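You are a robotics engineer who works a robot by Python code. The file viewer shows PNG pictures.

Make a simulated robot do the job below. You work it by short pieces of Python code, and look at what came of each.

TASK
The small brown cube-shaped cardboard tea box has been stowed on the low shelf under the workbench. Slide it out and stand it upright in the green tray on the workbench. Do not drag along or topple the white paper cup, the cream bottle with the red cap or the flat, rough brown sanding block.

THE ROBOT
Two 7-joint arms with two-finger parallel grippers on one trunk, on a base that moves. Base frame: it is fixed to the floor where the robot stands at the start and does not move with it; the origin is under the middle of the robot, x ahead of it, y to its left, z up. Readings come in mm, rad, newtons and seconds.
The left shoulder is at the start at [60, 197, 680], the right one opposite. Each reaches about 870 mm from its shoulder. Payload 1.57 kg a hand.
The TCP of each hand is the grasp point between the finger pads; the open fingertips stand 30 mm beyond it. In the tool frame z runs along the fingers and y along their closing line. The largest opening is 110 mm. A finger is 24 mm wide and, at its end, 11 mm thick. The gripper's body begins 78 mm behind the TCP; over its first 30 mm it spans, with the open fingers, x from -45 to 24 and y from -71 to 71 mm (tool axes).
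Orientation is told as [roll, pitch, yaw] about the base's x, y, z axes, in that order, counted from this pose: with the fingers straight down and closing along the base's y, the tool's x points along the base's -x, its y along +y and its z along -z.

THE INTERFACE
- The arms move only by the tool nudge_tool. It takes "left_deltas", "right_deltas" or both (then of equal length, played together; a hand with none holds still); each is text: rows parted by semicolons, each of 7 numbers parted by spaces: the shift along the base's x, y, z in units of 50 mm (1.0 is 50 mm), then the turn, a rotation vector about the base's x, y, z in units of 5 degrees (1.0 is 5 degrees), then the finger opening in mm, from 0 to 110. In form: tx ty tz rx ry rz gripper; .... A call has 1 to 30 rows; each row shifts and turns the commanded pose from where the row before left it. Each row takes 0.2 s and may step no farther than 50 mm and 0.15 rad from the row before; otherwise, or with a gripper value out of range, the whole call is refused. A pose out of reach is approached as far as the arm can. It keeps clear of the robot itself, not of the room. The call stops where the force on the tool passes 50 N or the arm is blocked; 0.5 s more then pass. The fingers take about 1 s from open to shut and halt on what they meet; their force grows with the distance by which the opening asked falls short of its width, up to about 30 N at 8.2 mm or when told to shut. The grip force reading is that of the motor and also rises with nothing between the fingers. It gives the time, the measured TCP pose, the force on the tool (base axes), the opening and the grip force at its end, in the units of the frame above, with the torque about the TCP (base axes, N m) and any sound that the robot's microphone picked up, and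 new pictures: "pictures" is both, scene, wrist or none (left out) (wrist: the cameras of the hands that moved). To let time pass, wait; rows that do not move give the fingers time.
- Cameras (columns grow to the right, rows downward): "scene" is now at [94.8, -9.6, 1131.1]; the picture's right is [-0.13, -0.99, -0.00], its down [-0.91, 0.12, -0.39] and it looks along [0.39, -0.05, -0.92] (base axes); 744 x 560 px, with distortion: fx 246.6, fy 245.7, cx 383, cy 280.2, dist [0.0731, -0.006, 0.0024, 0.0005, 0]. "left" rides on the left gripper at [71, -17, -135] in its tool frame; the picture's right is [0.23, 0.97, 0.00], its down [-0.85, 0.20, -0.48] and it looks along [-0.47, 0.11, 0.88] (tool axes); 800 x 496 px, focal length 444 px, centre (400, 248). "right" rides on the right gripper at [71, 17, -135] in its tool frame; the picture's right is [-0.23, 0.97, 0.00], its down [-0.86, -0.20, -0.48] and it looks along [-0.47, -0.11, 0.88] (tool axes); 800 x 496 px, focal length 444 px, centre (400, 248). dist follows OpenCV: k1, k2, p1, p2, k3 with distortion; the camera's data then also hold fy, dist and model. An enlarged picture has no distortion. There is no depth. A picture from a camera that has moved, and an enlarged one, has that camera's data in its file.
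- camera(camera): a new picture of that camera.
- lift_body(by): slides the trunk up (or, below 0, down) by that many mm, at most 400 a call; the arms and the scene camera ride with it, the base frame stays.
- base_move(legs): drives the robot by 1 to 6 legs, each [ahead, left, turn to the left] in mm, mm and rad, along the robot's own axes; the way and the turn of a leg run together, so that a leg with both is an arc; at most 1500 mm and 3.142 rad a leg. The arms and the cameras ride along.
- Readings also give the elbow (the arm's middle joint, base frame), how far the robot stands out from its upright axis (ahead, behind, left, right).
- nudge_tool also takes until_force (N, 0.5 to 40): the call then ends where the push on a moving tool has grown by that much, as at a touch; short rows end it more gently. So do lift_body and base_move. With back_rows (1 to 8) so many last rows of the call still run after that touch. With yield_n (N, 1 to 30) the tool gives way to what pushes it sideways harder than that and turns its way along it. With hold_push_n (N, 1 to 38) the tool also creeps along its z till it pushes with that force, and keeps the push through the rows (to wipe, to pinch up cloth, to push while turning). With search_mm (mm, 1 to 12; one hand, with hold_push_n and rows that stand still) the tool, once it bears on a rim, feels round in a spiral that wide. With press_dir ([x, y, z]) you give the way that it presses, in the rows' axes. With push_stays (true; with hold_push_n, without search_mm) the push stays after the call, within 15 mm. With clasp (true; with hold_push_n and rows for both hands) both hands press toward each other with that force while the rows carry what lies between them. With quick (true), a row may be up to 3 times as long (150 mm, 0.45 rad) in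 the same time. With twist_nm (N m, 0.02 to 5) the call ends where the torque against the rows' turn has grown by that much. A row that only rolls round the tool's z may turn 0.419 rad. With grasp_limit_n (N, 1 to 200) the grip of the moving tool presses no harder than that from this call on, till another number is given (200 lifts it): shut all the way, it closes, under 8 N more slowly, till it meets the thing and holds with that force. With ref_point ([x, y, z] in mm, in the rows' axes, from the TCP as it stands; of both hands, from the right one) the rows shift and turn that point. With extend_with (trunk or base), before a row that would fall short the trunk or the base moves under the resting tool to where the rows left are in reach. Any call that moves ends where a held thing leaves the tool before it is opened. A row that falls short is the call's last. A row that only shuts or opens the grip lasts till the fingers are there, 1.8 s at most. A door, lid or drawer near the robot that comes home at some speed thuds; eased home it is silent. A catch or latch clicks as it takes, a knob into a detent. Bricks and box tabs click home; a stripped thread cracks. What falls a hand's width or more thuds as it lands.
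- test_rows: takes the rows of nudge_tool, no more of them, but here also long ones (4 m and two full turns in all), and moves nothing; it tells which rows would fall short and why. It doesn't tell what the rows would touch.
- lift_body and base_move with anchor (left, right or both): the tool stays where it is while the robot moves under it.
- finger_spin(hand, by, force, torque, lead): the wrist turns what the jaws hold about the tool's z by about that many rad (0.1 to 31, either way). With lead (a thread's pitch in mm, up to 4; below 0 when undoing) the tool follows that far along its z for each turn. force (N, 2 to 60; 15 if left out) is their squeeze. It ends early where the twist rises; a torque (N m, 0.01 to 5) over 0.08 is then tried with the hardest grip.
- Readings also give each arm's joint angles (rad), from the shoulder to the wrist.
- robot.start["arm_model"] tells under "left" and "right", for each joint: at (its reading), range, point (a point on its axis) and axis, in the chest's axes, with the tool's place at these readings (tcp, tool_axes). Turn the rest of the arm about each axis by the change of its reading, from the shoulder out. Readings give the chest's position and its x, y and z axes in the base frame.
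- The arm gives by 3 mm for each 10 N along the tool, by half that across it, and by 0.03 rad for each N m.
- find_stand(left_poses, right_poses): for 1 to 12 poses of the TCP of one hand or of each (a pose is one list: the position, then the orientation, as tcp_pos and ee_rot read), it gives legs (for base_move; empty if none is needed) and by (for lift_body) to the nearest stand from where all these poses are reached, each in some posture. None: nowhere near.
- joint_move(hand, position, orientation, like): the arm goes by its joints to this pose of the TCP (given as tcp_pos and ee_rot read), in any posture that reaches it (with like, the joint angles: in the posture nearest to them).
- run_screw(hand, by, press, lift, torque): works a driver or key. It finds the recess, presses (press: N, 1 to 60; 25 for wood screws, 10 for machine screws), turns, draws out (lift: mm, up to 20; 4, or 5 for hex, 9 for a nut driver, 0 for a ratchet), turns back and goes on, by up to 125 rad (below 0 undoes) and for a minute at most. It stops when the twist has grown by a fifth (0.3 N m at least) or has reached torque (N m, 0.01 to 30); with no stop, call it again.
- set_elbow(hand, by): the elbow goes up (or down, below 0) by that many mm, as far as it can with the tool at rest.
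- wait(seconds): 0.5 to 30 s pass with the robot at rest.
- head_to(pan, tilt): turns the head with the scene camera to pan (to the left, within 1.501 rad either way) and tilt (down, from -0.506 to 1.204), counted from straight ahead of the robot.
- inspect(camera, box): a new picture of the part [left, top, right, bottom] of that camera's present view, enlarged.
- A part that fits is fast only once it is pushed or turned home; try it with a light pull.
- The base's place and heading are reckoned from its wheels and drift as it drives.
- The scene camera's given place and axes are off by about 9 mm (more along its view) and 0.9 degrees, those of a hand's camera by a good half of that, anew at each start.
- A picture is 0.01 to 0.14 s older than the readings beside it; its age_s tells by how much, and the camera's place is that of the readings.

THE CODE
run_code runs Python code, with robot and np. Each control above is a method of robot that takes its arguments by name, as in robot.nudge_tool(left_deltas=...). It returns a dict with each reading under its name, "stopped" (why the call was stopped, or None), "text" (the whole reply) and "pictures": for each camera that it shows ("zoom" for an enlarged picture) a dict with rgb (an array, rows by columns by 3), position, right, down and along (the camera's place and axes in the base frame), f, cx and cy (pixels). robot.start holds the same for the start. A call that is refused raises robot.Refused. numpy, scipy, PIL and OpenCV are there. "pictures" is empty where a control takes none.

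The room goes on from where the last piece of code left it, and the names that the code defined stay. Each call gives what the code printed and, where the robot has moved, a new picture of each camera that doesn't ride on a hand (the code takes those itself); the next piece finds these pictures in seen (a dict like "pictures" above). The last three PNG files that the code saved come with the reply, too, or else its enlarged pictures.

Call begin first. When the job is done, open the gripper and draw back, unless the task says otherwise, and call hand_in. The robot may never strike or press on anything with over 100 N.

Request:
begin()

```text
The code runs in /workdir/runs/start0.
time: 0.0
left_tcp_pos: [377.2, 55.8, 455.7]
left_ee_rot: [0.002, 0.002, 0.0]
left_contact_force: [-0.2, -0.9, 0.8]
left_torque: [0.01, -0.01, 0.0]
left_gripper_width: 110.0
left_gripper_force: 0.0
left_joint angles: [-0.499, 0.421, -0.087, 2.194, 0.072, 0.529, 0.358]
left_elbow: [199.2, 122.6, 949.3]
right_tcp_pos: [358.2, -340.0, 527.4]
right_ee_rot: [0.002, 0.002, -0.001]
right_contact_force: [-0.2, 1.0, 0.1]
right_torque: [-0.03, 0.0, -0.01]
right_gripper_width: 109.9
right_gripper_force: 0.1
right_joint angles: [0.887, 0.216, 0.476, 2.211, -0.145, 0.744, -0.312]
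right_elbow: [135.3, -263.8, 977.8]
trunk travel left (down, up): [-175.0, 815.0]
robot x, y, heading: [0.4, 1.9, 0.001]
stands out: [430.0, 311.0, 289.0, 411.0]
chest position: [1.0, -0.9, 679.9]
chest axes: [[1.0, 0.0, -0.0016], [0.0, 1.0, 0.0011], [0.0016, -0.0011, 1.0]]
head pan, tilt: [-0.133, 1.166]
at 0 s; pictures: scene
```

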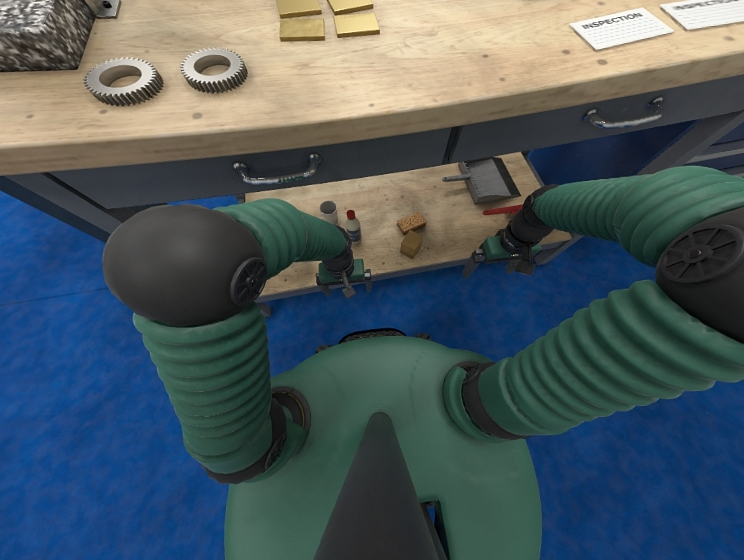

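```python
from PIL import Image
import json
def save(p,name):
    Image.fromarray(np.asarray(p['rgb']).astype(np.uint8)).save(name)
print(robot.start.keys())
print({k:v for k,v in robot.start['pictures']['scene'].items() if k!='rgb'})
print(robot.start['arm_model'])
r=robot.inspect(camera='scene',box=[300,160,480,295])
z=r['pictures']['zoom']; save(z,'z.png'); print({k:v for k,v in z.items() if k!='rgb'}, z['rgb'].shape)
r=robot.camera(camera='left'); save(r['pictures']['left'],'l.png')
r=robot.camera(camera='right'); save(r['pictures']['right'],'r.png')
print(r['text'])
```

```text
dict_keys(['stopped', 'text', 'time', 'left_tcp_pos', 'left_ee_rot', 'left_contact_force', 'left_torque', 'left_gripper_width', 'left_gripper_force', 'left_joint angles', 'left_elbow', 'right_tcp_pos', 'right_ee_rot', 'right_contact_force', 'right_torque', 'right_gripper_width', 'right_gripper_force', 'right_joint angles', 'right_elbow', 'trunk travel left (down, up)', 'robot x, y, heading', 'stands out', 'chest position', 'chest axes', 'head pan, tilt', 'pictures', 'arm_model'])
{'position': array([  94.8,   -9.6, 1131.1]), 'right': array([-1.315e-01, -9.913e-01, -9.000e-04]), 'down': array([-0.9117,  0.1213, -0.3927]), 'along': array([ 0.3893, -0.0509, -0.9197]), 'f': 246.6, 'cx': 383.0, 'cy': 280.2, 'fy': 245.7, 'dist': array([ 0.0731, -0.006 ,  0.0024,  0.0005,  0.    ]), 'model': 'radial', 'age_s': 0.046}
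{'left': {'at': [-0.49882, 0.42132, -0.08814, 2.19318, 0.07103, 0.52901, 0.35727], 'range': [[-2.25147, 2.25147], [-0.31416, 2.70526], [-2.56563, 2.56563], [0.03491, 2.56563], [-2.86234, 2.86234], [-2.00713, 2.00713], [-3.00197, 3.00197]], 'point': [[59.0, 197.8, -99.2], [58.9, 197.9, 0.8], [92.2, 179.8, 86.0], [199.8, 124.7, 270.2], [274.5, 94.2, 202.8], [374.4, 56.8, 21.4], [374.6, 56.8, -48.6]], 'axis': [[-0.0016, 0.0011, 1.0], [0.4784, 0.8781, -0.0002], [-0.3576, 0.1947, -0.9134], [0.406, 0.9132, 0.0357], [-0.4748, 0.1774, 0.862], [0.3496, 0.9369, -0.0003], [-0.0023, 0.0012, 1.0]], 'slides': [False, False, False, False, False, False, False], 'tcp': [375.0, 56.6, -221.6], 'tool_axes': [[-1.0, 0.0, -0.0023], [0.0, 1.0, -0.0012], [0.0023, -0.0012, -1.0]]}, 'right': {'at': [0.8861, 0.21555, 0.47735, 2.21133, -0.14539, 0.74351, -0.31172], 'range': [[-2.25147, 2.25147], [-0.31416, 2.70526], [-2.56563, 2.56563], [0.03491, 2.56563], [-2.86234, 2.86234], [-2.00713, 2.00713], [-3.00197, 3.00197]], 'point': [[59.0, -196.6, -98.7], [58.9, -196.5, 1.3], [71.3, -211.8, 92.3], [132.5, -261.2, 298.2], [219.4, -294.5, 249.2], [355.3, -338.2, 94.6], [355.4, -338.3, 24.6]], 'axis': [[0.0016, -0.0011, -1.0], [0.7746, 0.6324, 0.0006], [0.1337, -0.1647, 0.9772], [0.4041, 0.9095, 0.098], [0.6457, -0.2077, -0.7348], [0.3059, 0.9521, -0.0003], [0.0017, -0.0009, -1.0]], 'slides': [False, False, False, False, False, False, False], 'tcp': [355.7, -338.4, -148.4], 'tool_axes': [[-1.0, -0.0007, -0.0017], [-0.0007, 1.0, -0.0009], [0.0017, -0.0009, -1.0]]}}
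{'position': array([  94.8,   -9.6, 1131.1]), 'right': array([-1.315e-01, -9.913e-01, -9.000e-04]), 'down': array([-0.9117,  0.1213, -0.3927]), 'along': array([ 0.3893, -0.0509, -0.9197]), 'f': 1030.0, 'cx': 343.6, 'cy': 499.8, 'age_s': 0.046} (564, 744, 3)
taken
at 0 s; pictures: z.png, l.png, r.png
```

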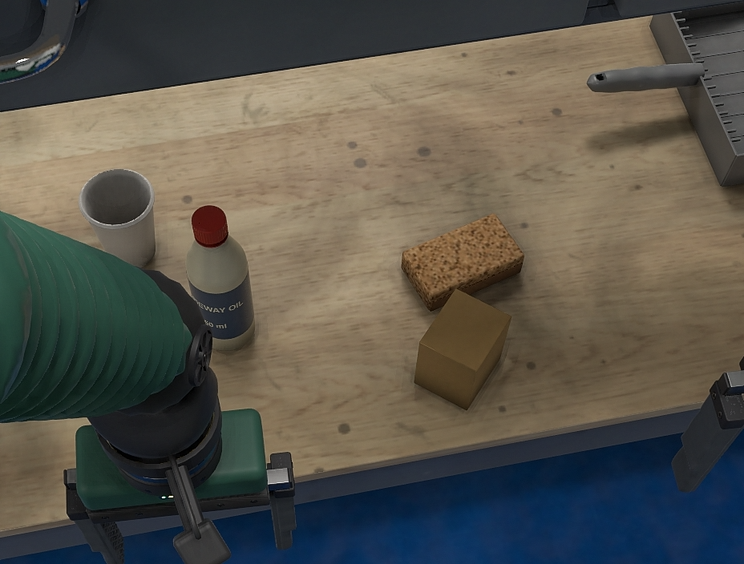

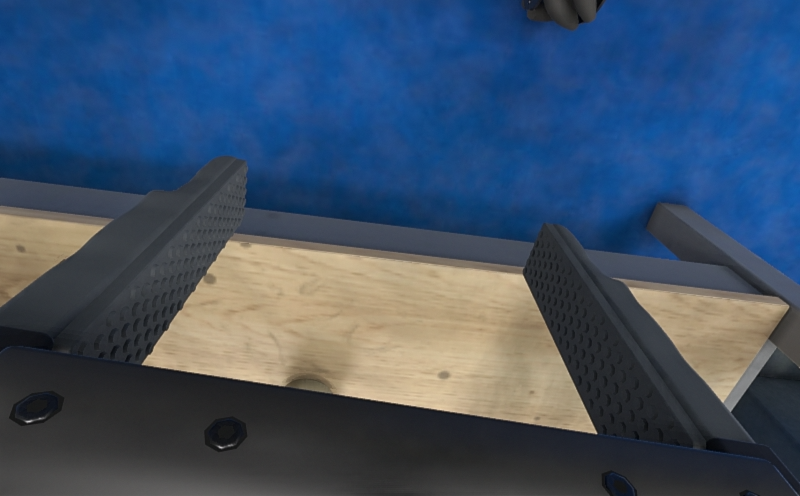

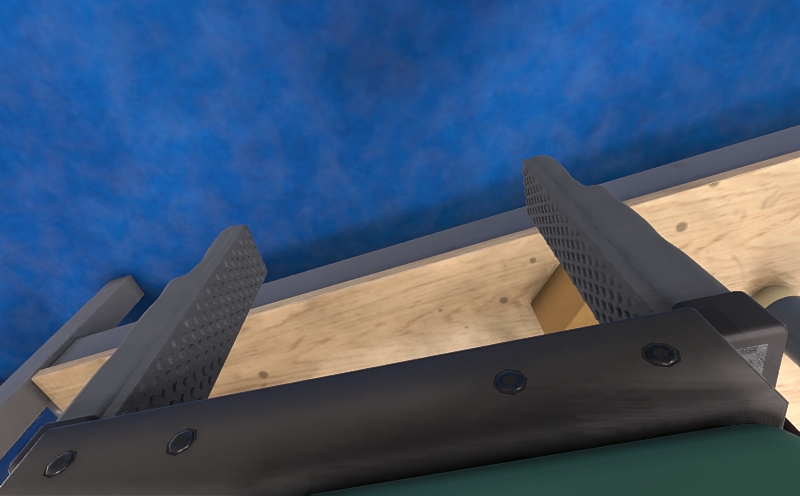

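```python
S0=robot.start['pictures']['scene']
Z0=z
views={}
for i,(p,t) in enumerate([(0,0.6),(0.8,0.6),(-0.8,0.6)]):
    r=robot.head_to(pan=p,tilt=t); views[i]=r['pictures']['scene']; save(views[i],f'h{i}.png')
    print({k:v for k,v in views[i].items() if k!='rgb'})
```

```text
{'position': array([ 1.3090e+02, -1.1000e+00,  1.1783e+03]), 'right': array([ 0.0016, -1.    , -0.0011]), 'down': array([-0.5659,  0.    , -0.8245]), 'along': array([ 0.8245,  0.002 , -0.5659]), 'f': 246.6, 'cx': 383.0, 'cy': 280.2, 'fy': 245.7, 'dist': array([ 0.0731, -0.006 ,  0.0024,  0.0005,  0.    ]), 'model': 'radial', 'age_s': 0.028}
{'position': array([ 100.9,   69.8, 1178.4]), 'right': array([ 0.7175, -0.6965, -0.0019]), 'down': array([-0.3945, -0.4041, -0.8253]), 'along': array([ 0.5741,  0.5929, -0.5647]), 'f': 246.6, 'cx': 383.0, 'cy': 280.2, 'fy': 245.7, 'dist': array([ 0.0731, -0.006 ,  0.0024,  0.0005,  0.    ]), 'model': 'radial', 'age_s': 0.026}
{'position': array([ 100.9,  -72.3, 1178.3]), 'right': array([-7.171e-01, -6.970e-01,  4.000e-04]), 'down': array([-0.3947,  0.4056, -0.8244]), 'along': array([ 0.5745, -0.5913, -0.566 ]), 'f': 246.6, 'cx': 383.0, 'cy': 280.2, 'fy': 245.7, 'dist': array([ 0.0731, -0.006 ,  0.0024,  0.0005,  0.    ]), 'model': 'radial', 'age_s': 0.031}
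at 5 s; pictures: scene, h0.png, h1.png, h2.png
```

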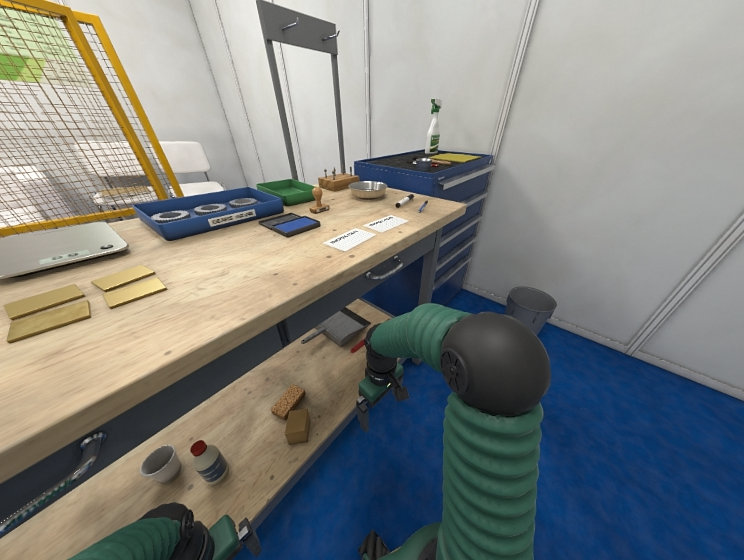

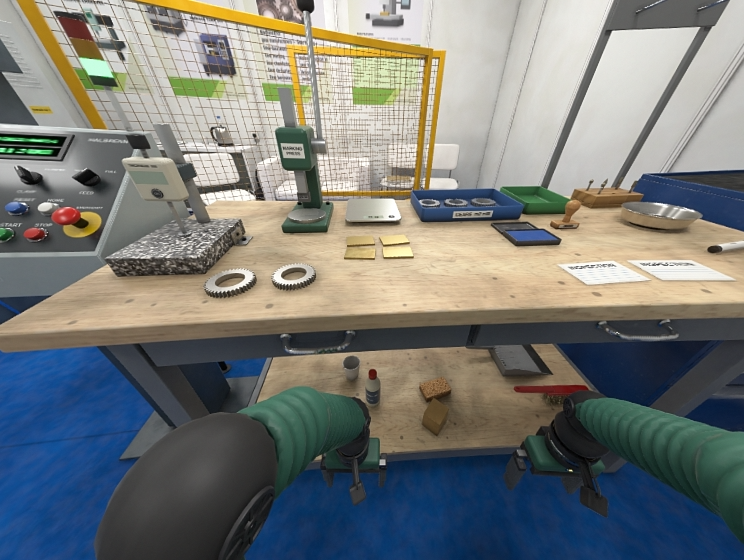

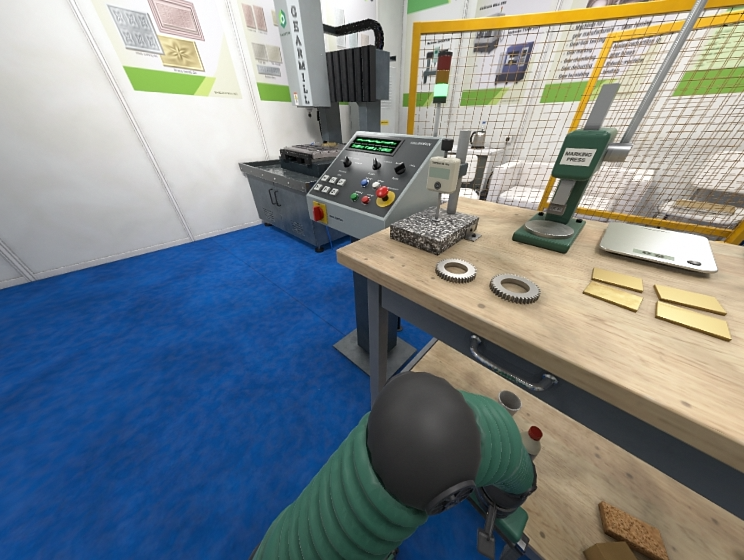

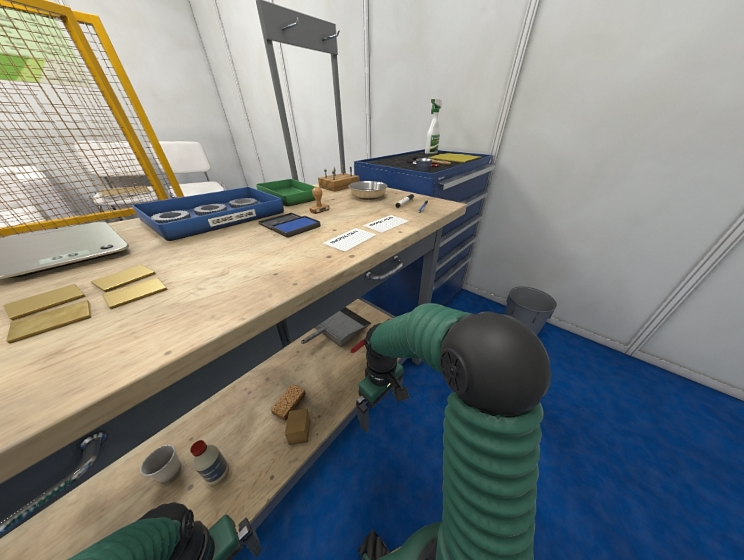

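```python
import cv2
from scipy.spatial.transform import Rotation as Rot
def ray(p,u,v):
    if 'dist' in p:
        K=np.array([[p['f'],0,p['cx']],[0,p.get('fy',p['f']),p['cy']],[0,0,1]])
        x,y=cv2.undistortPoints(np.array([[[u,v]]],float),K,np.array(p['dist'])).ravel()
    else:
        x=(u-p['cx'])/p['f']; y=(v-p['cy'])/p['f']
    d=x*np.array(p['right'])+y*np.array(p['down'])+np.array(p['along'])
    return np.array(p['position'],float),d/np.linalg.norm(d)
def onz(p,u,v,z):
    o,d=ray(p,u,v); return o+d*(z-o[2])/d[2]
def tri(obs):
    A=np.zeros((3,3));b=np.zeros(3);R=[]
    for p,u,v in obs:
        o,d=ray(p,u,v);M=np.eye(3)-np.outer(d,d);A+=M;b+=M@o;R.append((o,M))
    X=np.linalg.solve(A,b)
    return X.round(1),[round(float(np.linalg.norm(M@(X-o))),1) for o,M in R]
def proj(p,X):
    X=np.array(X,float)-np.array(p['position'])
    c=np.array([X@np.array(p['right']),X@np.array(p['down']),X@np.array(p['along'])])
    if 'dist' in p:
        K=np.array([[p['f'],0,p['cx']],[0,p.get('fy',p['f']),p['cy']],[0,0,1]])
        return cv2.projectPoints(c[None],np.zeros(3),np.zeros(3),K,np.array(p['dist']))[0].ravel()
    return np.array([p['cx']+p['f']*c[0]/c[2],p['cy']+p['f']*c[1]/c[2]])
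np.set_printoptions(suppress=True,precision=3)
r=robot.inspect(camera='scene',box=[230,360,370,465]); Z2=r['pictures']['zoom']; save(Z2,'z2.png')
r=robot.inspect(camera='scene',box=[230,140,400,260]); Z2t=r['pictures']['zoom']; save(Z2t,'z2t.png')
r=robot.head_to(pan=0,tilt=0.6)
r=robot.inspect(camera='scene',box=[470,160,640,270]); Z0t=r['pictures']['zoom']; save(Z0t,'z0t.png')
print('gear',tri([(S0,124,78),(views[0],230,281),(views[1],456,268)]))
print('cap',tri([(S0,351,214),(views[0],373,373),(views[1],535,432),(views[2],198,446)]))
```

```text
gear (array([509.4, 275.1, 915.8]), [4.7, 3.6, 3.2])
cap (array([639.7,  31.6, 453.6]), [4.7, 2.3, 9.6, 11.8])
at 7 s; pictures: scene, z2.png, z2t.png, z0t.png
```

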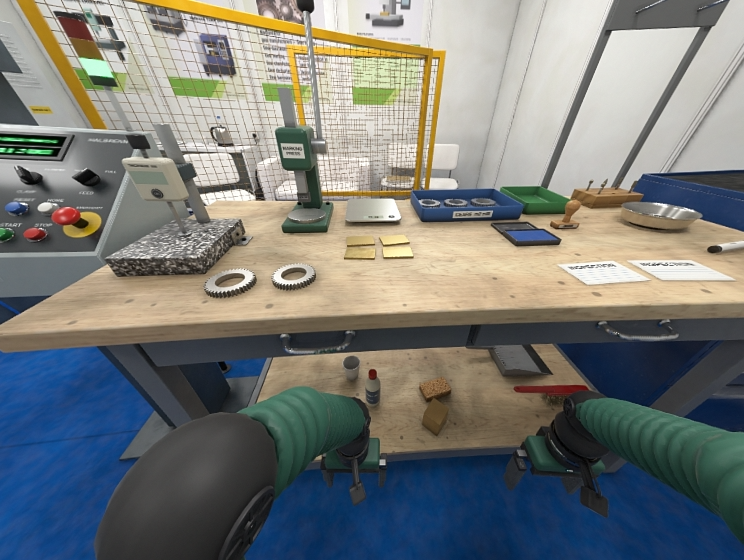

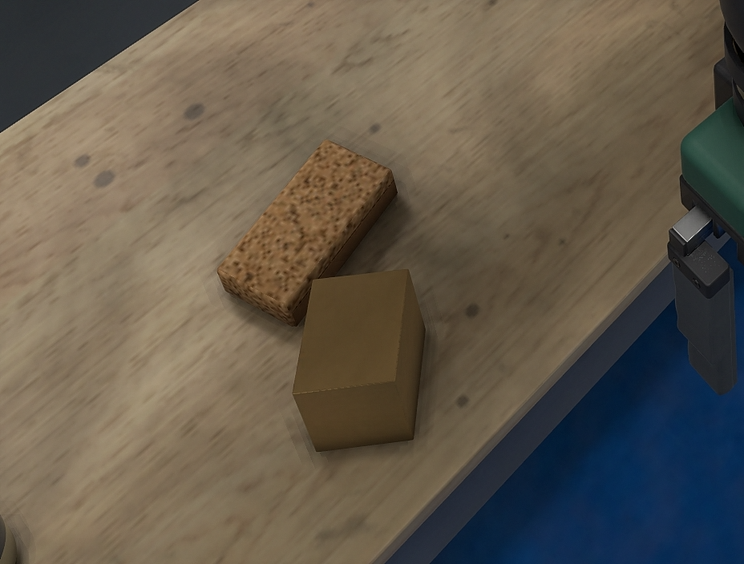

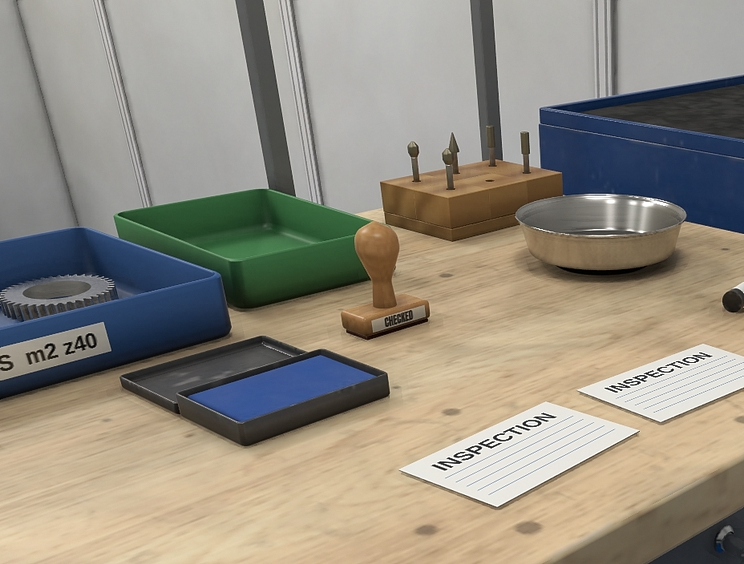

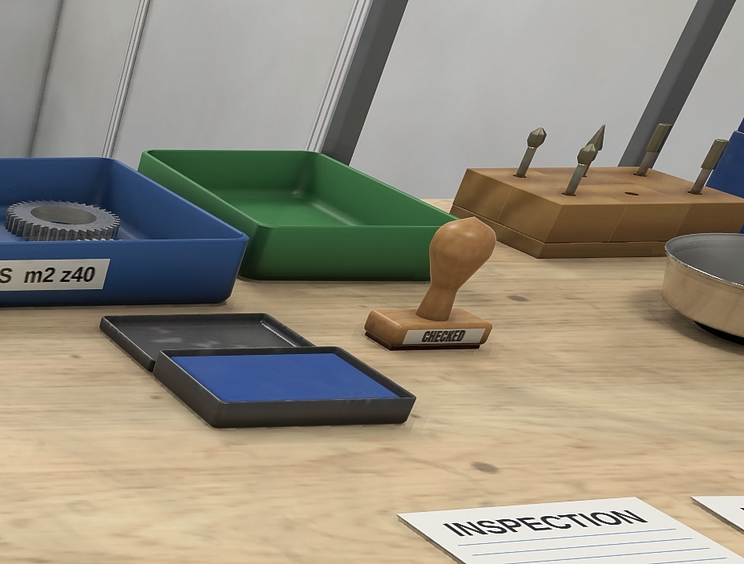

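```python
R0=robot.camera(camera='right')['pictures']['right']
L0=robot.camera(camera='left')['pictures']['left']
print('k1',tri([(Z0,530,394),(Z2,472,311),(R0,503,300)]))
print('k2',tri([(Z0,502,409),(Z2,462,401),(R0,532,260)]))
print('k3',tri([(Z0,344,428),(R0,681,227),(L0,210,279)]))
print('box top', tri([(Z0,456,290),(Z2,313,280)]),tri([(Z0,510,317),(Z2,408,269)]),tri([(Z0,476,371),(Z2,395,381)]),tri([(Z0,418,344),(Z2,294,394)]))
print('box bot', tri([(Z0,467,408),(Z2,413,439)]),tri([(Z0,415,382),(Z2,316,450)]))
print('tray', tri([(Z2t,115,214),(Z0t,142,152)]),tri([(Z2t,268,189),(Z0t,318,152)]),tri([(Z2t,236,261),(Z0t,258,226)]),tri([(Z2t,240,307),(Z0t,250,279)]))
print('card', tri([(Z2t,401,469),(Z0t,398,515),(S0,570,24)]))
```

```text
k1 (array([ 595.7, -263.5,  228.6]), [26.4, 14.9, 15.5])
k2 (array([ 568.5, -227.7,  215. ]), [8.7, 7.2, 4.7])
k3 (array([551. , -75.4, 243.8]), [8.2, 3.3, 6.8])
box top (array([ 610.1, -174.9,  371.5]), [7.0, 7.0]) (array([ 584.8, -220.8,  356.6]), [6.4, 6.4]) (array([ 527.6, -178.4,  368. ]), [5.8, 5.8]) (array([ 572.8, -136.7,  348.7]), [6.3, 6.3])
box bot (array([ 519.5, -175. ,  316.6]), [5.5, 5.5]) (array([ 551.9, -132.5,  319.2]), [6.8, 6.8])
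tray (array([1107.2, -439.7,  939. ]), [6.5, 6.5]) (array([1112.1, -583.3,  936.6]), [5.4, 5.4]) (array([ 956.7, -466.4,  925.4]), [5.3, 5.3]) (array([ 857.8, -416.4,  922.8]), [5.4, 5.4])
card (array([ 596.9, -372. ,  901.8]), [4.8, 3.2, 3.9])
at 7 s; pictures: none, as the robot has not moved
```

```python
V0=views[0]
print('edge top', [onz(V0,u,v,900) for u,v in [(0,337),(380,317),(740,303)]],[onz(S0,u,v,900) for u,v in [(0,152),(380,115),(740,57)]])
print('handleL',tri([(S0,240,166),(V0,285,337),(views[1],475,340)]),tri([(S0,315,157),(V0,351,334),(views[1],552,380)]))
print('drawer gap bottom',tri([(S0,446,164),(V0,470,345),(views[2],284,346)]))
print('shelf corner R',[onz(V0,u,v,z) for z in (230,300) for u,v in [(400,452),(500,448)]])
print('hand check', proj(V0,robot.start['right_tcp_pos']),proj(S0,robot.start['right_tcp_pos']), proj(V0,robot.start['left_tcp_pos']))
r=robot.test_rows(right_deltas="-1 1 0 0 -6 0 110")
print(r['text'])
```

```text
edge top [array([400.371, 527.83 , 900.   ]), array([429.761,   4.614, 900.   ]), array([ 474.266, -573.521,  900.   ])] [array([408.822, 387.465, 900.   ]), array([439.785, -50.944, 900.   ]), array([ 460.851, -550.716,  900.   ])]
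handleL (array([460.8, 183.9, 817. ]), [4.5, 3.9, 5.6]) (array([467.5,  60.3, 818.8]), [3.2, 2.1, 3.3])
drawer gap bottom (array([ 485.1, -182.5,  770.7]), [6.8, 0.9, 6.4])
shelf corner R [array([505.479, -55.495, 230.   ]), array([ 523.791, -388.683,  230.   ]), array([477.829, -51.48 , 300.   ]), array([ 494.789, -360.073,  300.   ])]
hand check [544.128 473.282] [491.796 264.378] [359.664 471.578]
right hand would fall short: row 1 (row 1: joint 4 at its end (1 is at the shoulder); short by 32.0 mm and 0.244 rad; the last pose is in reach with the trunk moved by -150.0 mm; with extend_with the robot looks for a place from which the rows are in reach)
at 7 s; pictures: scene
```

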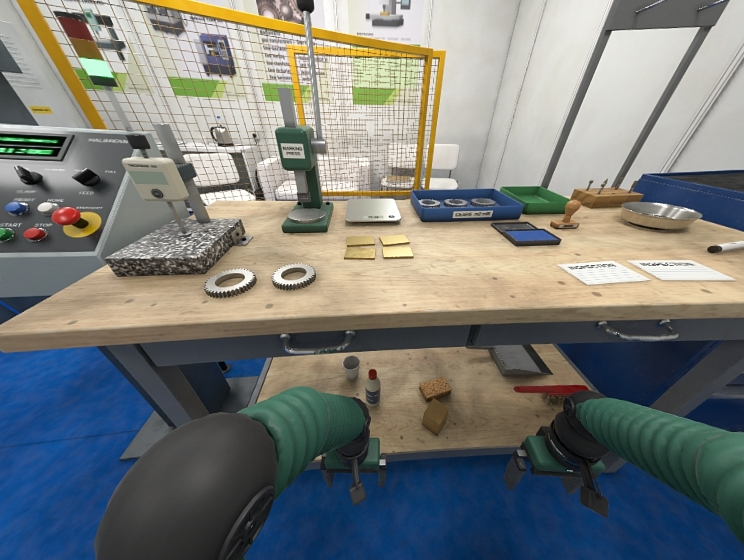

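```python
RB=np.diag([-1.,1,-1])
def Rof(rpy): return Rot.from_euler('xyz',rpy).as_matrix()@RB
def rpyof(R): return Rot.from_matrix(R@RB.T).as_euler('xyz')
def Rd(roll,pitch,yaw): return Rof(np.radians([roll,pitch,yaw]))
last=dict(robot.start)
def upd(r):
    for k,v in r.items():
        if k not in('pictures','text'): last[k]=v
    return r
def state():
    return upd(robot.wait(seconds=0.5))
def rows_between(p0,Ra,p1,Rb,g,step=30,astep=6,n=None):
    d=np.array(p1,float)-np.array(p0,float); rv=Rot.from_matrix(Rb@Ra.T).as_rotvec()
    if n is None: n=int(max(1,np.ceil(np.linalg.norm(d)/step),np.ceil(np.degrees(np.linalg.norm(rv))/astep)))
    return [list(d/n/50)+list(np.degrees(rv)/n/5)+[g]]*n
def fmt(rows): return '; '.join(' '.join(f'{x:.4f}' for x in r) for r in rows)
def pose(h): return np.array(last[h+'_tcp_pos'],float),Rof(last[h+'_ee_rot'])
def brief(r,h):
    print('stop:',r['stopped'],'| pos',r[h+'_tcp_pos'],'rpy',np.degrees(r[h+'_ee_rot']).round(1),'F',r[h+'_contact_force'],'w',r[h+'_gripper_width'],r[h+'_gripper_force'],'elbow',r[h+'_elbow'],'q',r[h+'_joint angles'],'chest',r['chest position'])
def goto(h,p,R=None,g=110,step=30,astep=6,test=False,**kw):
    p0,Ra=pose(h)
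    if R is None: R=Ra
    rows=rows_between(p0,Ra,p,R,g,step,astep)
    if test:
        r=robot.test_rows(**{h+'_deltas':fmt(rows)}); print(r['text']); return r
    assert len(rows)<=30,len(rows)
    r=upd(robot.nudge_tool(**{h+'_deltas':fmt(rows)},**kw)); brief(r,h); return r
AM=robot.start['arm_model']
def fk(h,q,chest=None,cax=None):
    m=AM[h]; R=np.eye(3); t=np.zeros(3); pts=[]
    for i in range(7):
        p=np.array(m['point'][i]); a=np.array(m['axis'][i]); a=a/np.linalg.norm(a)
        pts.append(R@p+t)
        Ri=Rot.from_rotvec(a*(q[i]-m['at'][i])).as_matrix()
        t=t+R@(p-Ri@p); R=R@Ri
    pts.append(R@np.array(m['tcp'])+t); Rt=R@np.array(m['tool_axes']).T
    c=np.array(last['chest position'] if chest is None else chest); A=np.array(last['chest axes'] if cax is None else cax).T
    return np.array(pts)@A.T+c, A@Rt
r=state(); print(r['text'])
print(fk('right',last['right_joint angles']))
goto('right',[420,-290,440],Rd(0,-30,0),test=True)
```

```text
time: 7.0
left_tcp_pos: [377.2, 56.0, 456.1]
left_ee_rot: [0.002, 0.002, 0.0]
left_contact_force: [0.7, -0.1, 0.6]
left_mean force: [-0.52, 0.21, 0.06]
left_torque: [-0.06, -0.02, 0.02]
left_gripper_width: 110.0
left_gripper_force: 0.1
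left_joint angles: [-0.499, 0.421, -0.089, 2.192, 0.07, 0.532, 0.358]
left_elbow: [199.2, 122.6, 949.3]
right_tcp_pos: [358.1, -340.0, 527.3]
right_ee_rot: [0.002, 0.004, -0.001]
right_contact_force: [-0.9, 0.1, 0.9]
right_mean force: [0.24, 0.12, 0.11]
right_torque: [0.02, 0.0, 0.0]
right_gripper_width: 109.9
right_gripper_force: 0.0
right_joint angles: [0.887, 0.216, 0.476, 2.211, -0.145, 0.745, -0.312]
right_elbow: [135.8, -263.4, 976.1]
trunk travel left (down, up): [-175.0, 815.0]
robot x, y, heading: [0.4, 1.9, 0.001]
stands out: [430.0, 311.0, 289.0, 411.0]
chest position: [1.0, -0.9, 679.9]
chest axes: [[1.0, 0.0, -0.0017], [0.0, 1.0, 0.0011], [0.0017, -0.0011, 1.0]]
head pan, tilt: [0.002, 0.6]
(array([[  59.832, -197.391,  580.883],
       [  59.902, -197.401,  680.884],
       [  72.469, -212.845,  771.837],
       [ 134.013, -262.642,  977.539],
       [ 220.745, -296.082,  928.335],
       [ 356.251, -339.912,  773.427],
       [ 356.124, -339.883,  703.426],
       [ 355.863, -339.664,  530.426]]), array([[-1.   ,  0.002, -0.002],
       [ 0.002,  1.   ,  0.001],
       [ 0.002,  0.001, -1.   ]]))
every row is in reach
at 7 s; pictures: scene
```

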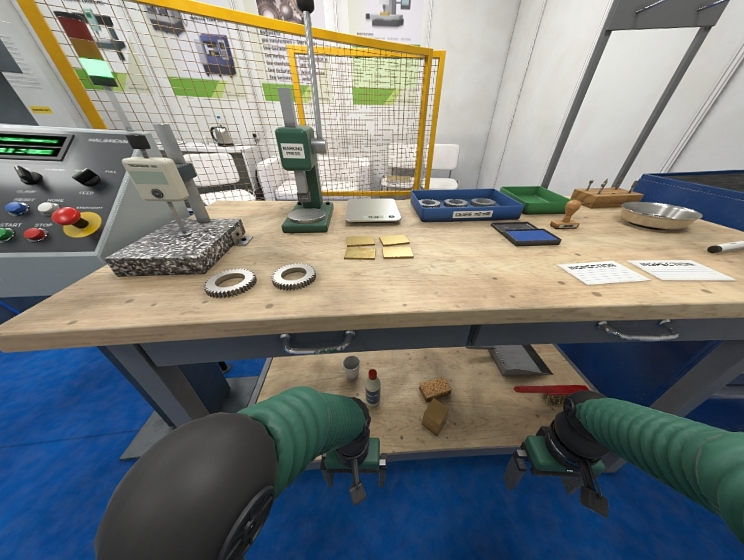

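```python
r=goto('right',[420,-290,440],Rd(0,-30,0),pictures='wrist'); A1=r['pictures']['right']; save(A1,'a1.png')
r=goto('right',[420,-180,440],Rd(0,-30,0),pictures='wrist'); A2=r['pictures']['right']; save(A2,'a2.png')
```

```text
stop: None | pos [419.0, -289.4, 440.6] rpy [ -0.3 -30.1   0.3] F [-0.5, 0.6, -0.4] w 109.9 0.0 elbow [188.3, -304.7, 944.5] q [0.784, 0.457, 0.433, 2.529, -0.094, -0.293, -0.346] chest [1.1, -1.0, 679.9]
stop: None | pos [421.0, -243.5, 443.1] rpy [ -0.1 -30.1   0.2] F [0.1, -0.1, 0.1] w 109.9 0.1 elbow [202.2, -270.3, 948.2] q [0.562, 0.429, 0.386, 2.567, 0.096, -0.342, -0.353] chest [1.0, -0.8, 679.9]
at 10 s; pictures: scene, a1.png, a2.png
```

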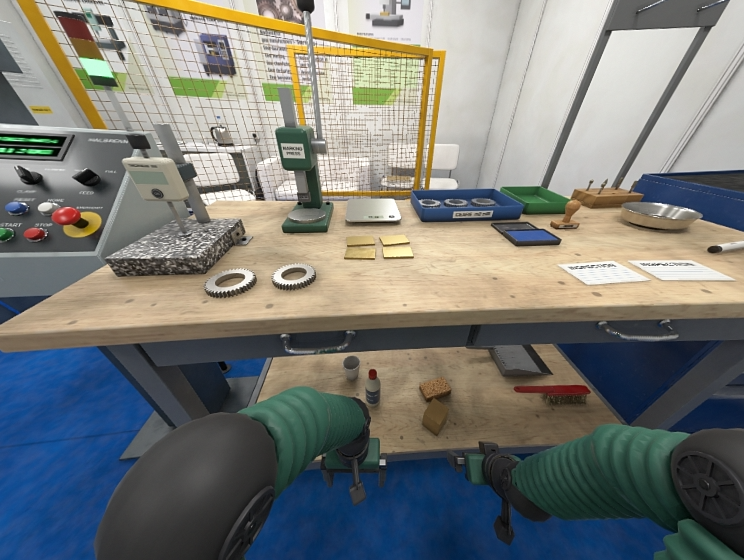

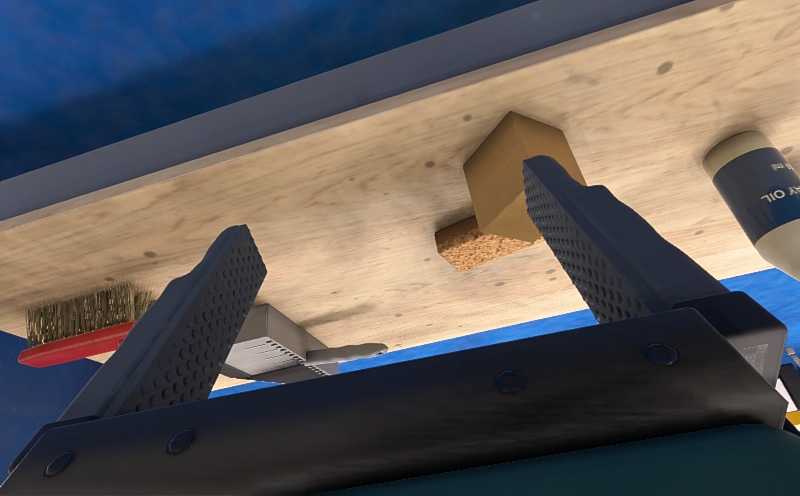

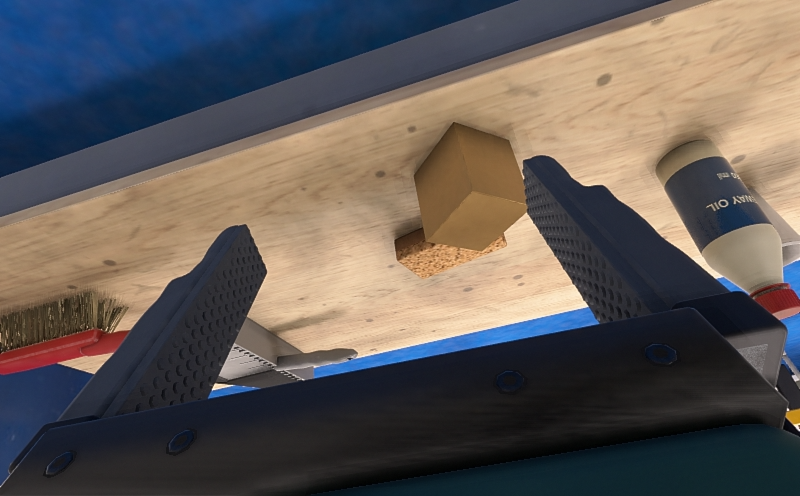

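```python
print(r['text'][:400])
print('k1',tri([(A1,430,164),(A2,381,173),(R0,503,300)]),tri([(A1,430,164),(A2,381,173),(R0,503,300),(Z0,530,394)]))
print('k2',tri([(A1,467,118),(A2,412,128),(R0,532,260)]),tri([(A1,467,118),(A2,412,128),(R0,532,260),(Z0,502,409)]))
print('k3',tri([(A1,665,68),(A2,604,80),(R0,681,227)]),tri([(A1,665,68),(A2,604,80),(R0,681,227),(Z0,344,428),(L0,210,279)]))
print('box near bottom',tri([(A1,511,110),(A2,454,122),(Z0,467,408)]))
print('box left bottom',tri([(A1,562,129),(A2,509,139),(Z0,415,382)]))
print('box near top',tri([(A2,474,191),(Z0,476,371)]))
print('box right top',tri([(A1,480,232),(A2,426,241),(Z0,510,317)]))
print('box far top',tri([(A2,481,251),(Z0,456,290)]))
print('box left top',tri([(A2,527,206),(Z0,418,344)]))
r=robot.inspect(camera='right',box=[370,100,570,300]); A2z=r['pictures']['zoom']; save(A2z,'a2z.png')
```

```text
time: 10.4
left_tcp_pos: [377.1, 56.1, 456.1]
left_ee_rot: [0.002, 0.002, 0.0]
left_contact_force: [0.1, 0.2, -0.2]
left_torque: [0.03, 0.0, 0.0]
left_gripper_width: 110.0
left_gripper_force: 0.0
left_joint angles: [-0.499, 0.421, -0.089, 2.192, 0.07, 0.532, 0.358]
left_elbow: [199.2, 122.6, 949.3]
right_tcp_pos: [421.0, -243.5, 443.1]
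right_ee_rot: [-0.001, -0.526, 0.003]
right_contact_force: [0.
k1 (array([ 593.2, -274.6,  253.1]), [0.6, 0.5, 1.0]) (array([ 565.3, -268.3,  272. ]), [8.1, 4.9, 14.4, 26.9])
k2 (array([ 548.6, -238.2,  253.2]), [0.7, 0.6, 0.8]) (array([ 555.5, -234.3,  240.9]), [5.1, 5.2, 1.4, 11.4])
k3 (array([544.3, -86.2, 253.4]), [0.9, 0.4, 1.3]) (array([554.3, -77. , 240.6]), [2.3, 3.6, 1.5, 10.1, 6.0])
box near bottom (array([ 559.7, -198.6,  240.2]), [3.5, 5.6, 9.0])
box left bottom (array([ 595.9, -152.2,  239.4]), [3.9, 4.9, 8.8])
box near top (array([ 551.7, -196.2,  321.1]), [7.1, 7.1])
box right top (array([ 603.4, -241. ,  324.2]), [5.6, 5.3, 10.9])
box far top (array([ 639. , -194. ,  322.3]), [7.7, 7.7])
box left top (array([ 593.8, -151.9,  313. ]), [9.7, 9.7])
at 10 s; pictures: a2z.png
```

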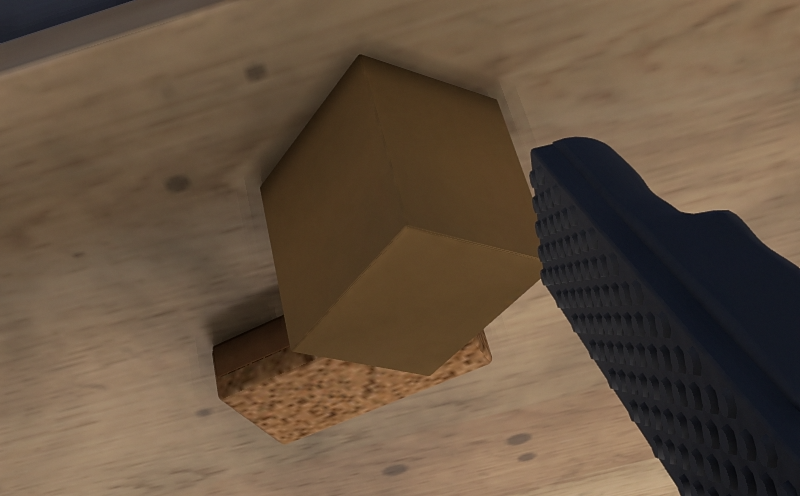

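```python
from scipy.optimize import least_squares
ZS=253.2
def corners(x,zs=ZS):
    cx,cy,th,a,b,h=x
    u=np.array([np.cos(th),np.sin(th),0]);v=np.array([-np.sin(th),np.cos(th),0]);c=np.array([cx,cy,zs])
    d={}
    for n,(su,sv) in dict(near=(-1,-1),right=(1,-1),far=(1,1),left=(-1,1)).items():
        d[n+'b']=c+su*u*a/2+sv*v*b/2; d[n+'t']=d[n+'b']+[0,0,h]
    return d
obs=[(A2z,'nearb',361,54),(A2z,'leftb',497,99),(A2z,'rightb',260,188),(A2z,'neart',407,226),(A2z,'rightt',290,350),(A2z,'fart',430,376),(A1,'nearb',511,110),(A1,'leftb',562,129),(A1,'rightb',463,166),(A1,'rightt',480,232),(A2,'leftt',527,206)]
f=lambda x:np.concatenate([(proj(p,corners(x)[n])-[u,v])*444/p['f'] for p,n,u,v in obs])
s=least_squares(f,[590,-200,-0.7,60,55,70]); print(s.x,np.degrees(s.x[2]),s.fun.round(1)); BX=s.x
print(corners(BX))
print('block bottom corner',onz(A2z,213,347,ZS)); 
for h in (25,30): print('block top',[onz(A2z,u,v,ZS+h) for u,v in [(219,397),(285,443),(491,361)]])
print('block from head',[onz(Z0,u,v,ZS+26) for u,v in [(402,253),(495,214),(522,252),(428,293)]], 'box top from head',[onz(Z0,u,v,ZS+BX[5]) for u,v in [(456,290),(510,317),(476,371),(418,344)]])
print('shelf edge',[onz(A2,u,v,ZS) for u,v in [(0,226),(400,100),(700,5)]])
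print('bottle',onz(A2,688,160,ZS), 'brush',onz(A2,120,300,ZS))
```

```text
[ 595.736 -202.841   -0.661   68.378   55.801   72.717] -37.881449029827394 [-0.2 -0.  -1.1 -0.5  1.  -0.3 -0.9  0.1  0.3  0.  -2.1 -0.5 -0.4  0.6
 -0.5  0.4  0.4  0.2 -0.1 -0.2  3.6  0.1]
{'nearb': array([ 551.619, -203.869,  253.2  ]), 'neart': array([ 551.619, -203.869,  325.917]), 'rightb': array([ 605.588, -245.855,  253.2  ]), 'rightt': array([ 605.588, -245.855,  325.917]), 'farb': array([ 639.852, -201.812,  253.2  ]), 'fart': array([ 639.852, -201.812,  325.917]), 'leftb': array([ 585.883, -159.826,  253.2  ]), 'leftt': array([ 585.883, -159.826,  325.917])}
block bottom corner [ 705.168 -285.841  253.2  ]
block top [array([ 707.486, -286.34 ,  278.2  ]), array([ 762.502, -264.985,  278.2  ]), array([ 723.257, -165.957,  278.2  ])]
block top [array([ 699.025, -285.16 ,  283.2  ]), array([ 752.924, -264.238,  283.2  ]), array([ 714.476, -167.221,  283.2  ])]
block from head [array([ 714.179, -150.099,  279.2  ]), array([ 749.268, -251.522,  279.2  ]), array([ 699.488, -269.47 ,  279.2  ]), array([ 663.699, -168.125,  279.2  ])] box top from head [array([ 632.337, -185.807,  325.917]), array([ 596.634, -229.874,  325.917]), array([ 544.599, -188.532,  325.917]), array([ 579.303, -141.419,  325.917])]
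shelf edge [array([ 550.6  , -622.212,  253.2  ]), array([ 517.649, -242.111,  253.2  ]), array([499.059, -32.245, 253.2  ])]
bottle [670.646  17.823 253.2  ] brush [ 713.107 -631.926  253.2  ]
at 10 s; pictures: none, as the robot has not moved
```

```python
goto('left',[300,330,520],Rd(0,0,0),test=True)
r=goto('left',[300,330,520],Rd(0,0,0))
r=upd(robot.lift_body(by=-130,anchor='right')); brief(r,'right'); brief(r,'left')
r=upd(robot.head_to(pan=-0.25,tilt=0.9))
```

```text
every row is in reach
stop: None | pos [297.9, 329.2, 519.6] rpy [-0.1  0.2 -0.1] F [0.0, -0.3, 0.2] w 110.0 0.1 elbow [110.1, 217.1, 986.4] q [0.145, 0.066, -0.372, 2.421, 0.042, 0.66, -0.55] chest [1.2, -0.1, 678.4]
stop: None | pos [423.0, -243.7, 443.5] rpy [ -0.1 -29.9   0.1] F [0.1, -0.4, 1.0] w 109.9 0.1 elbow [67.0, -239.1, 859.2] q [2.258, 0.15, 2.117, 2.492, -0.204, 0.213, 0.016] chest [1.4, 0.8, 550.2]
stop: None | pos [299.1, 330.0, 391.0] rpy [0.1 0.1 0.1] F [-0.8, 0.2, -0.5] w 110.0 0.1 elbow [111.5, 217.5, 858.3] q [0.152, 0.072, -0.363, 2.419, 0.038, 0.658, -0.543] chest [1.4, 0.8, 550.2]
at 19 s; pictures: scene
```

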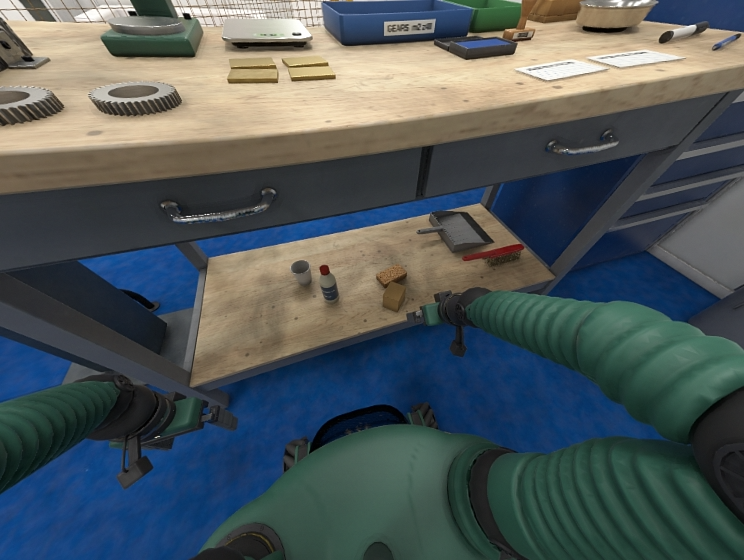

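```python
SV=seen['scene']
def ik(h,p,R,q0,chest=None,cax=None,w=2.0):
    rg=np.array(AM[h]['range']); q0=np.clip(np.array(q0,float),rg[:,0]+.06,rg[:,1]-.06)
    def f(q):
        P,Rt=fk(h,q,chest,cax)
        return np.concatenate([P[-1]-p,300*Rot.from_matrix(Rt@R.T).as_rotvec(),w*(q-q0)])
    s=least_squares(f,q0,bounds=(rg[:,0]+.05,rg[:,1]-.05))
    return s.x,np.linalg.norm(s.fun[:6]),fk(h,s.x,chest,cax)[0]
th=BX[2]; U=np.array([np.cos(th),np.sin(th),0]); Vv=np.array([-np.sin(th),np.cos(th),0]); Zv=np.array([0,0,1.])
C=np.array([BX[0],BX[1],ZS+46])
RG=Rd(0,-35,np.degrees(th))
PG=C-80*U+70*Zv
for q0 in ([0.5,0.5,0.4,2.2,0,0,0],[0.3,0.7,0.6,2.0,0,0,0],[0,0.7,0,2,0,0,0]):
    for p in (PG,C):
        q,e,P=ik('right',p,RG,q0); print(q,round(e,1),'elbow',P[3],'wrist',P[5])
goto('right',PG,RG,test=True)
```

```text
[ 0.267  0.638  0.731  2.042  1.652 -0.888 -0.991] 0.1 elbow [ 265.468 -226.936  785.391] wrist [422.511 -68.211 568.217]
[-0.723  0.939 -0.704  1.823  0.254  0.162  0.776] 0.1 elbow [275.293 -36.269 713.155] wrist [ 485.688 -117.338  498.251]
[ 0.3    0.658  0.774  2.042  1.634 -0.916 -0.989] 0.1 elbow [ 268.036 -233.779  782.087] wrist [422.52  -68.203 568.217]
[ 0.274  0.888  0.587  1.824  1.473 -0.805 -1.022] 0.1 elbow [ 315.527 -246.864  724.727] wrist [ 485.638 -117.328  498.224]
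[-1.1    0.751 -0.944  2.042  0.221  0.275  0.867] 0.1 elbow [188.735  -6.063 764.404] wrist [422.572 -68.192 568.235]
[-0.735  0.947 -0.721  1.823  0.338  0.166  0.702] 0.1 elbow [274.503 -33.297 711.234] wrist [ 485.689 -117.315  498.246]
every row is in reach
at 19 s; pictures: scene
```

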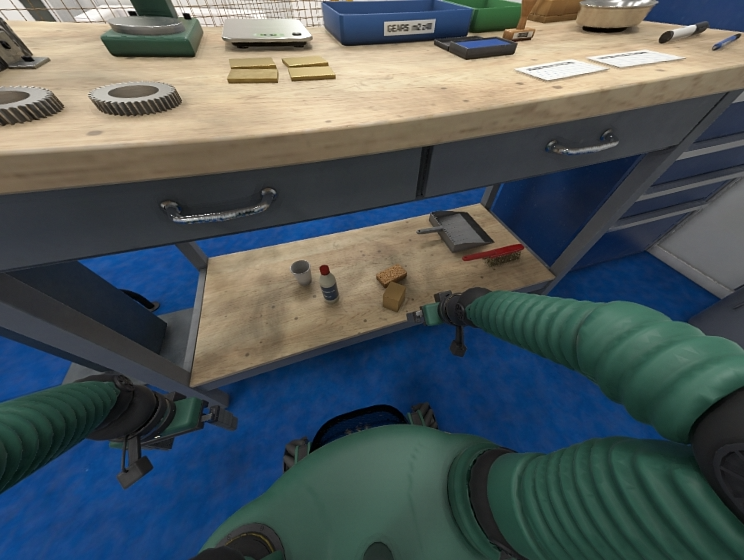

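```python
r=goto('right',[490,-200,420],Rd(0,-33,-19),g=90,step=20,astep=4)
r=goto('right',PG,RG,g=90,step=20,astep=4,pictures='wrist'); B1=r['pictures']['right']
def overlay(p,pts,name,edges=()):
    im=np.ascontiguousarray(np.asarray(p['rgb']).astype(np.uint8)).copy()
    for X in pts:
        u,v=proj(p,X); cv2.circle(im,(int(round(u)),int(round(v))),3,(255,0,0),1)
    Image.fromarray(im).save(name)
overlay(B1,corners(BX).values(),'b1.png')
```

```text
stop: None | pos [486.8, -198.9, 419.4] rpy [  0.1 -33.1 -19.3] F [-0.1, -0.2, 0.2] w 90.0 0.1 elbow [159.2, -249.1, 840.4] q [0.75, 0.291, 0.965, 2.32, -1.403, 0.49, 1.705] chest [1.0, 0.2, 548.5]
stop: None | pos [534.1, -154.7, 367.8] rpy [  0.1 -34.8 -37.8] F [-0.1, -0.2, 0.6] w 90.0 0.2 elbow [270.3, -242.9, 779.8] q [0.339, 0.672, 0.822, 2.042, -1.52, 0.941, 2.145] chest [0.5, 1.2, 549.3]
at 24 s; pictures: scene, b1.png
```

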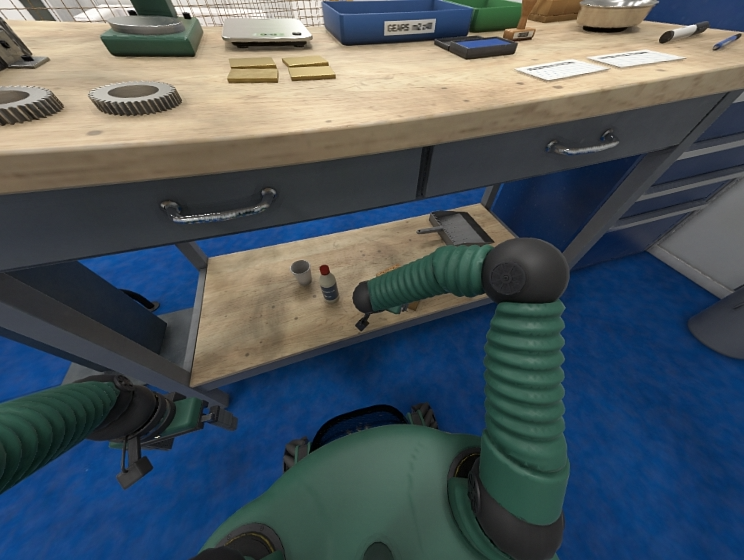

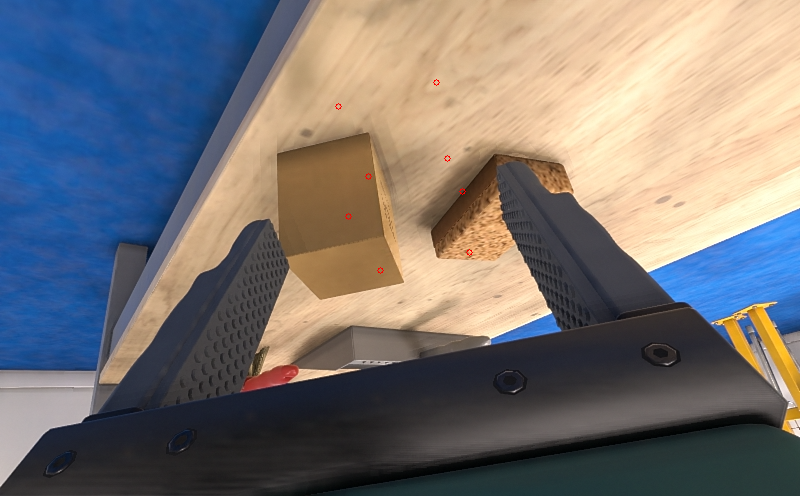

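```python
print({k:v for k,v in B1.items() if k!='rgb'})
r=state(); print(r['text'])
B2=robot.camera(camera='right')['pictures']['right']; print({k:v for k,v in B2.items() if k!='rgb'})
for p in (R0,A1,A2): print({k:v for k,v in p.items() if k!='rgb'})
overlay(B2,corners(BX).values(),'b2.png')
print('nearb',tri([(A1,511,110),(A2,454,122),(B1,277,153)]))
print('leftb',tri([(A1,562,129),(A2,509,139),(B1,369,132)]))
print('neart',tri([(A2,474,191),(B1,287,257)]))
print('leftt',tri([(A2,527,206),(B1,384,236)]))
print('fart',tri([(A2,481,251),(B1,403,283)]))
print('rightt',tri([(A2,426,241),(A1,480,232),(B1,321,299)]))
print('k2',tri([(A1,467,118),(A2,412,128),(R0,532,260),(B1,306,132)]))
```

```text
{'position': array([437.1, -59.1, 440.7]), 'right': array([0.743, 0.656, 0.131]), 'down': array([ 0.216, -0.42 ,  0.881]), 'along': array([ 0.633, -0.626, -0.454]), 'f': 444.3, 'cx': 400.0, 'cy': 248.0, 'age_s': 0.016}
time: 24.2
left_tcp_pos: [299.1, 330.2, 390.8]
left_ee_rot: [-0.001, 0.001, 0.001]
left_contact_force: [-0.1, 0.7, 0.6]
left_mean force: [0.06, -0.03, -0.08]
left_torque: [-0.02, 0.03, 0.01]
left_gripper_width: 110.0
left_gripper_force: 0.1
left_joint angles: [0.152, 0.07, -0.363, 2.421, 0.038, 0.656, -0.545]
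left_elbow: [112.6, 216.9, 859.0]
right_tcp_pos: [533.9, -154.1, 369.6]
right_ee_rot: [0.0, -0.607, -0.656]
right_contact_force: [-0.6, 1.1, 0.8]
right_mean force: [-0.48, 0.09, -0.21]
right_torque: [0.03, -0.04, 0.01]
right_gripper_width: 90.0
right_gripper_force: 0.0
right_joint angles: [0.339, 0.67, 0.824, 2.042, -1.517, 0.942, 2.142]
right_elbow: [269.1, -242.2, 782.4]
trunk travel left (down, up): [-45.0, 945.0]
robot x, y, heading: [0.4, 1.9, 0.001]
stands out: [588.0, 311.0, 401.0, 309.0]
chest position: [0.5, 1.2, 549.3]
chest axes: [[1.0, 0.0, -0.0018], [0.0, 1.0, -0.0005], [0.0018, 0.0005, 1.0]]
head pan, tilt: [-0.25, 0.899]
{'position': array([435.1, -57.6, 440.3]), 'right': array([0.742, 0.658, 0.129]), 'down': array([ 0.218, -0.419,  0.881]), 'along': array([ 0.634, -0.626, -0.454]), 'f': 444.3, 'cx': 400.0, 'cy': 248.0, 'age_s': 0.027}
{'position': array([ 285.9, -322.9,  664.2]), 'right': array([0.226, 0.974, 0.004]), 'down': array([ 0.857, -0.201,  0.475]), 'along': array([ 0.464, -0.104, -0.88 ]), 'f': 444.3, 'cx': 400.0, 'cy': 248.0, 'age_s': 0.035}
{'position': array([ 290.1, -273.9,  523.2]), 'right': array([0.192, 0.975, 0.112]), 'down': array([ 0.502, -0.196,  0.843]), 'along': array([ 0.843, -0.106, -0.527]), 'f': 444.3, 'cx': 400.0, 'cy': 248.0, 'age_s': 0.02}
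{'position': array([ 290.9, -228.2,  524.4]), 'right': array([0.195, 0.974, 0.113]), 'down': array([ 0.502, -0.198,  0.842]), 'along': array([ 0.843, -0.107, -0.527]), 'f': 444.3, 'cx': 400.0, 'cy': 248.0, 'age_s': 0.021}
nearb (array([ 515.9, -211.1,  293. ]), [3.3, 4.0, 4.1])
leftb (array([ 542.6, -173.5,  295.2]), [3.6, 4.5, 4.0])
neart (array([ 518.4, -206. ,  353.3]), [1.6, 1.6])
leftt (array([ 543.1, -172.1,  354.8]), [0.6, 0.6])
fart (array([ 583.9, -205.2,  356.3]), [1.3, 1.3])
rightt (array([ 562.8, -246.6,  352.2]), [3.2, 3.0, 1.2])
k2 (array([ 552. , -237.5,  248.6]), [1.3, 0.8, 1.1, 1.5])
at 24 s; pictures: scene, b2.png
```

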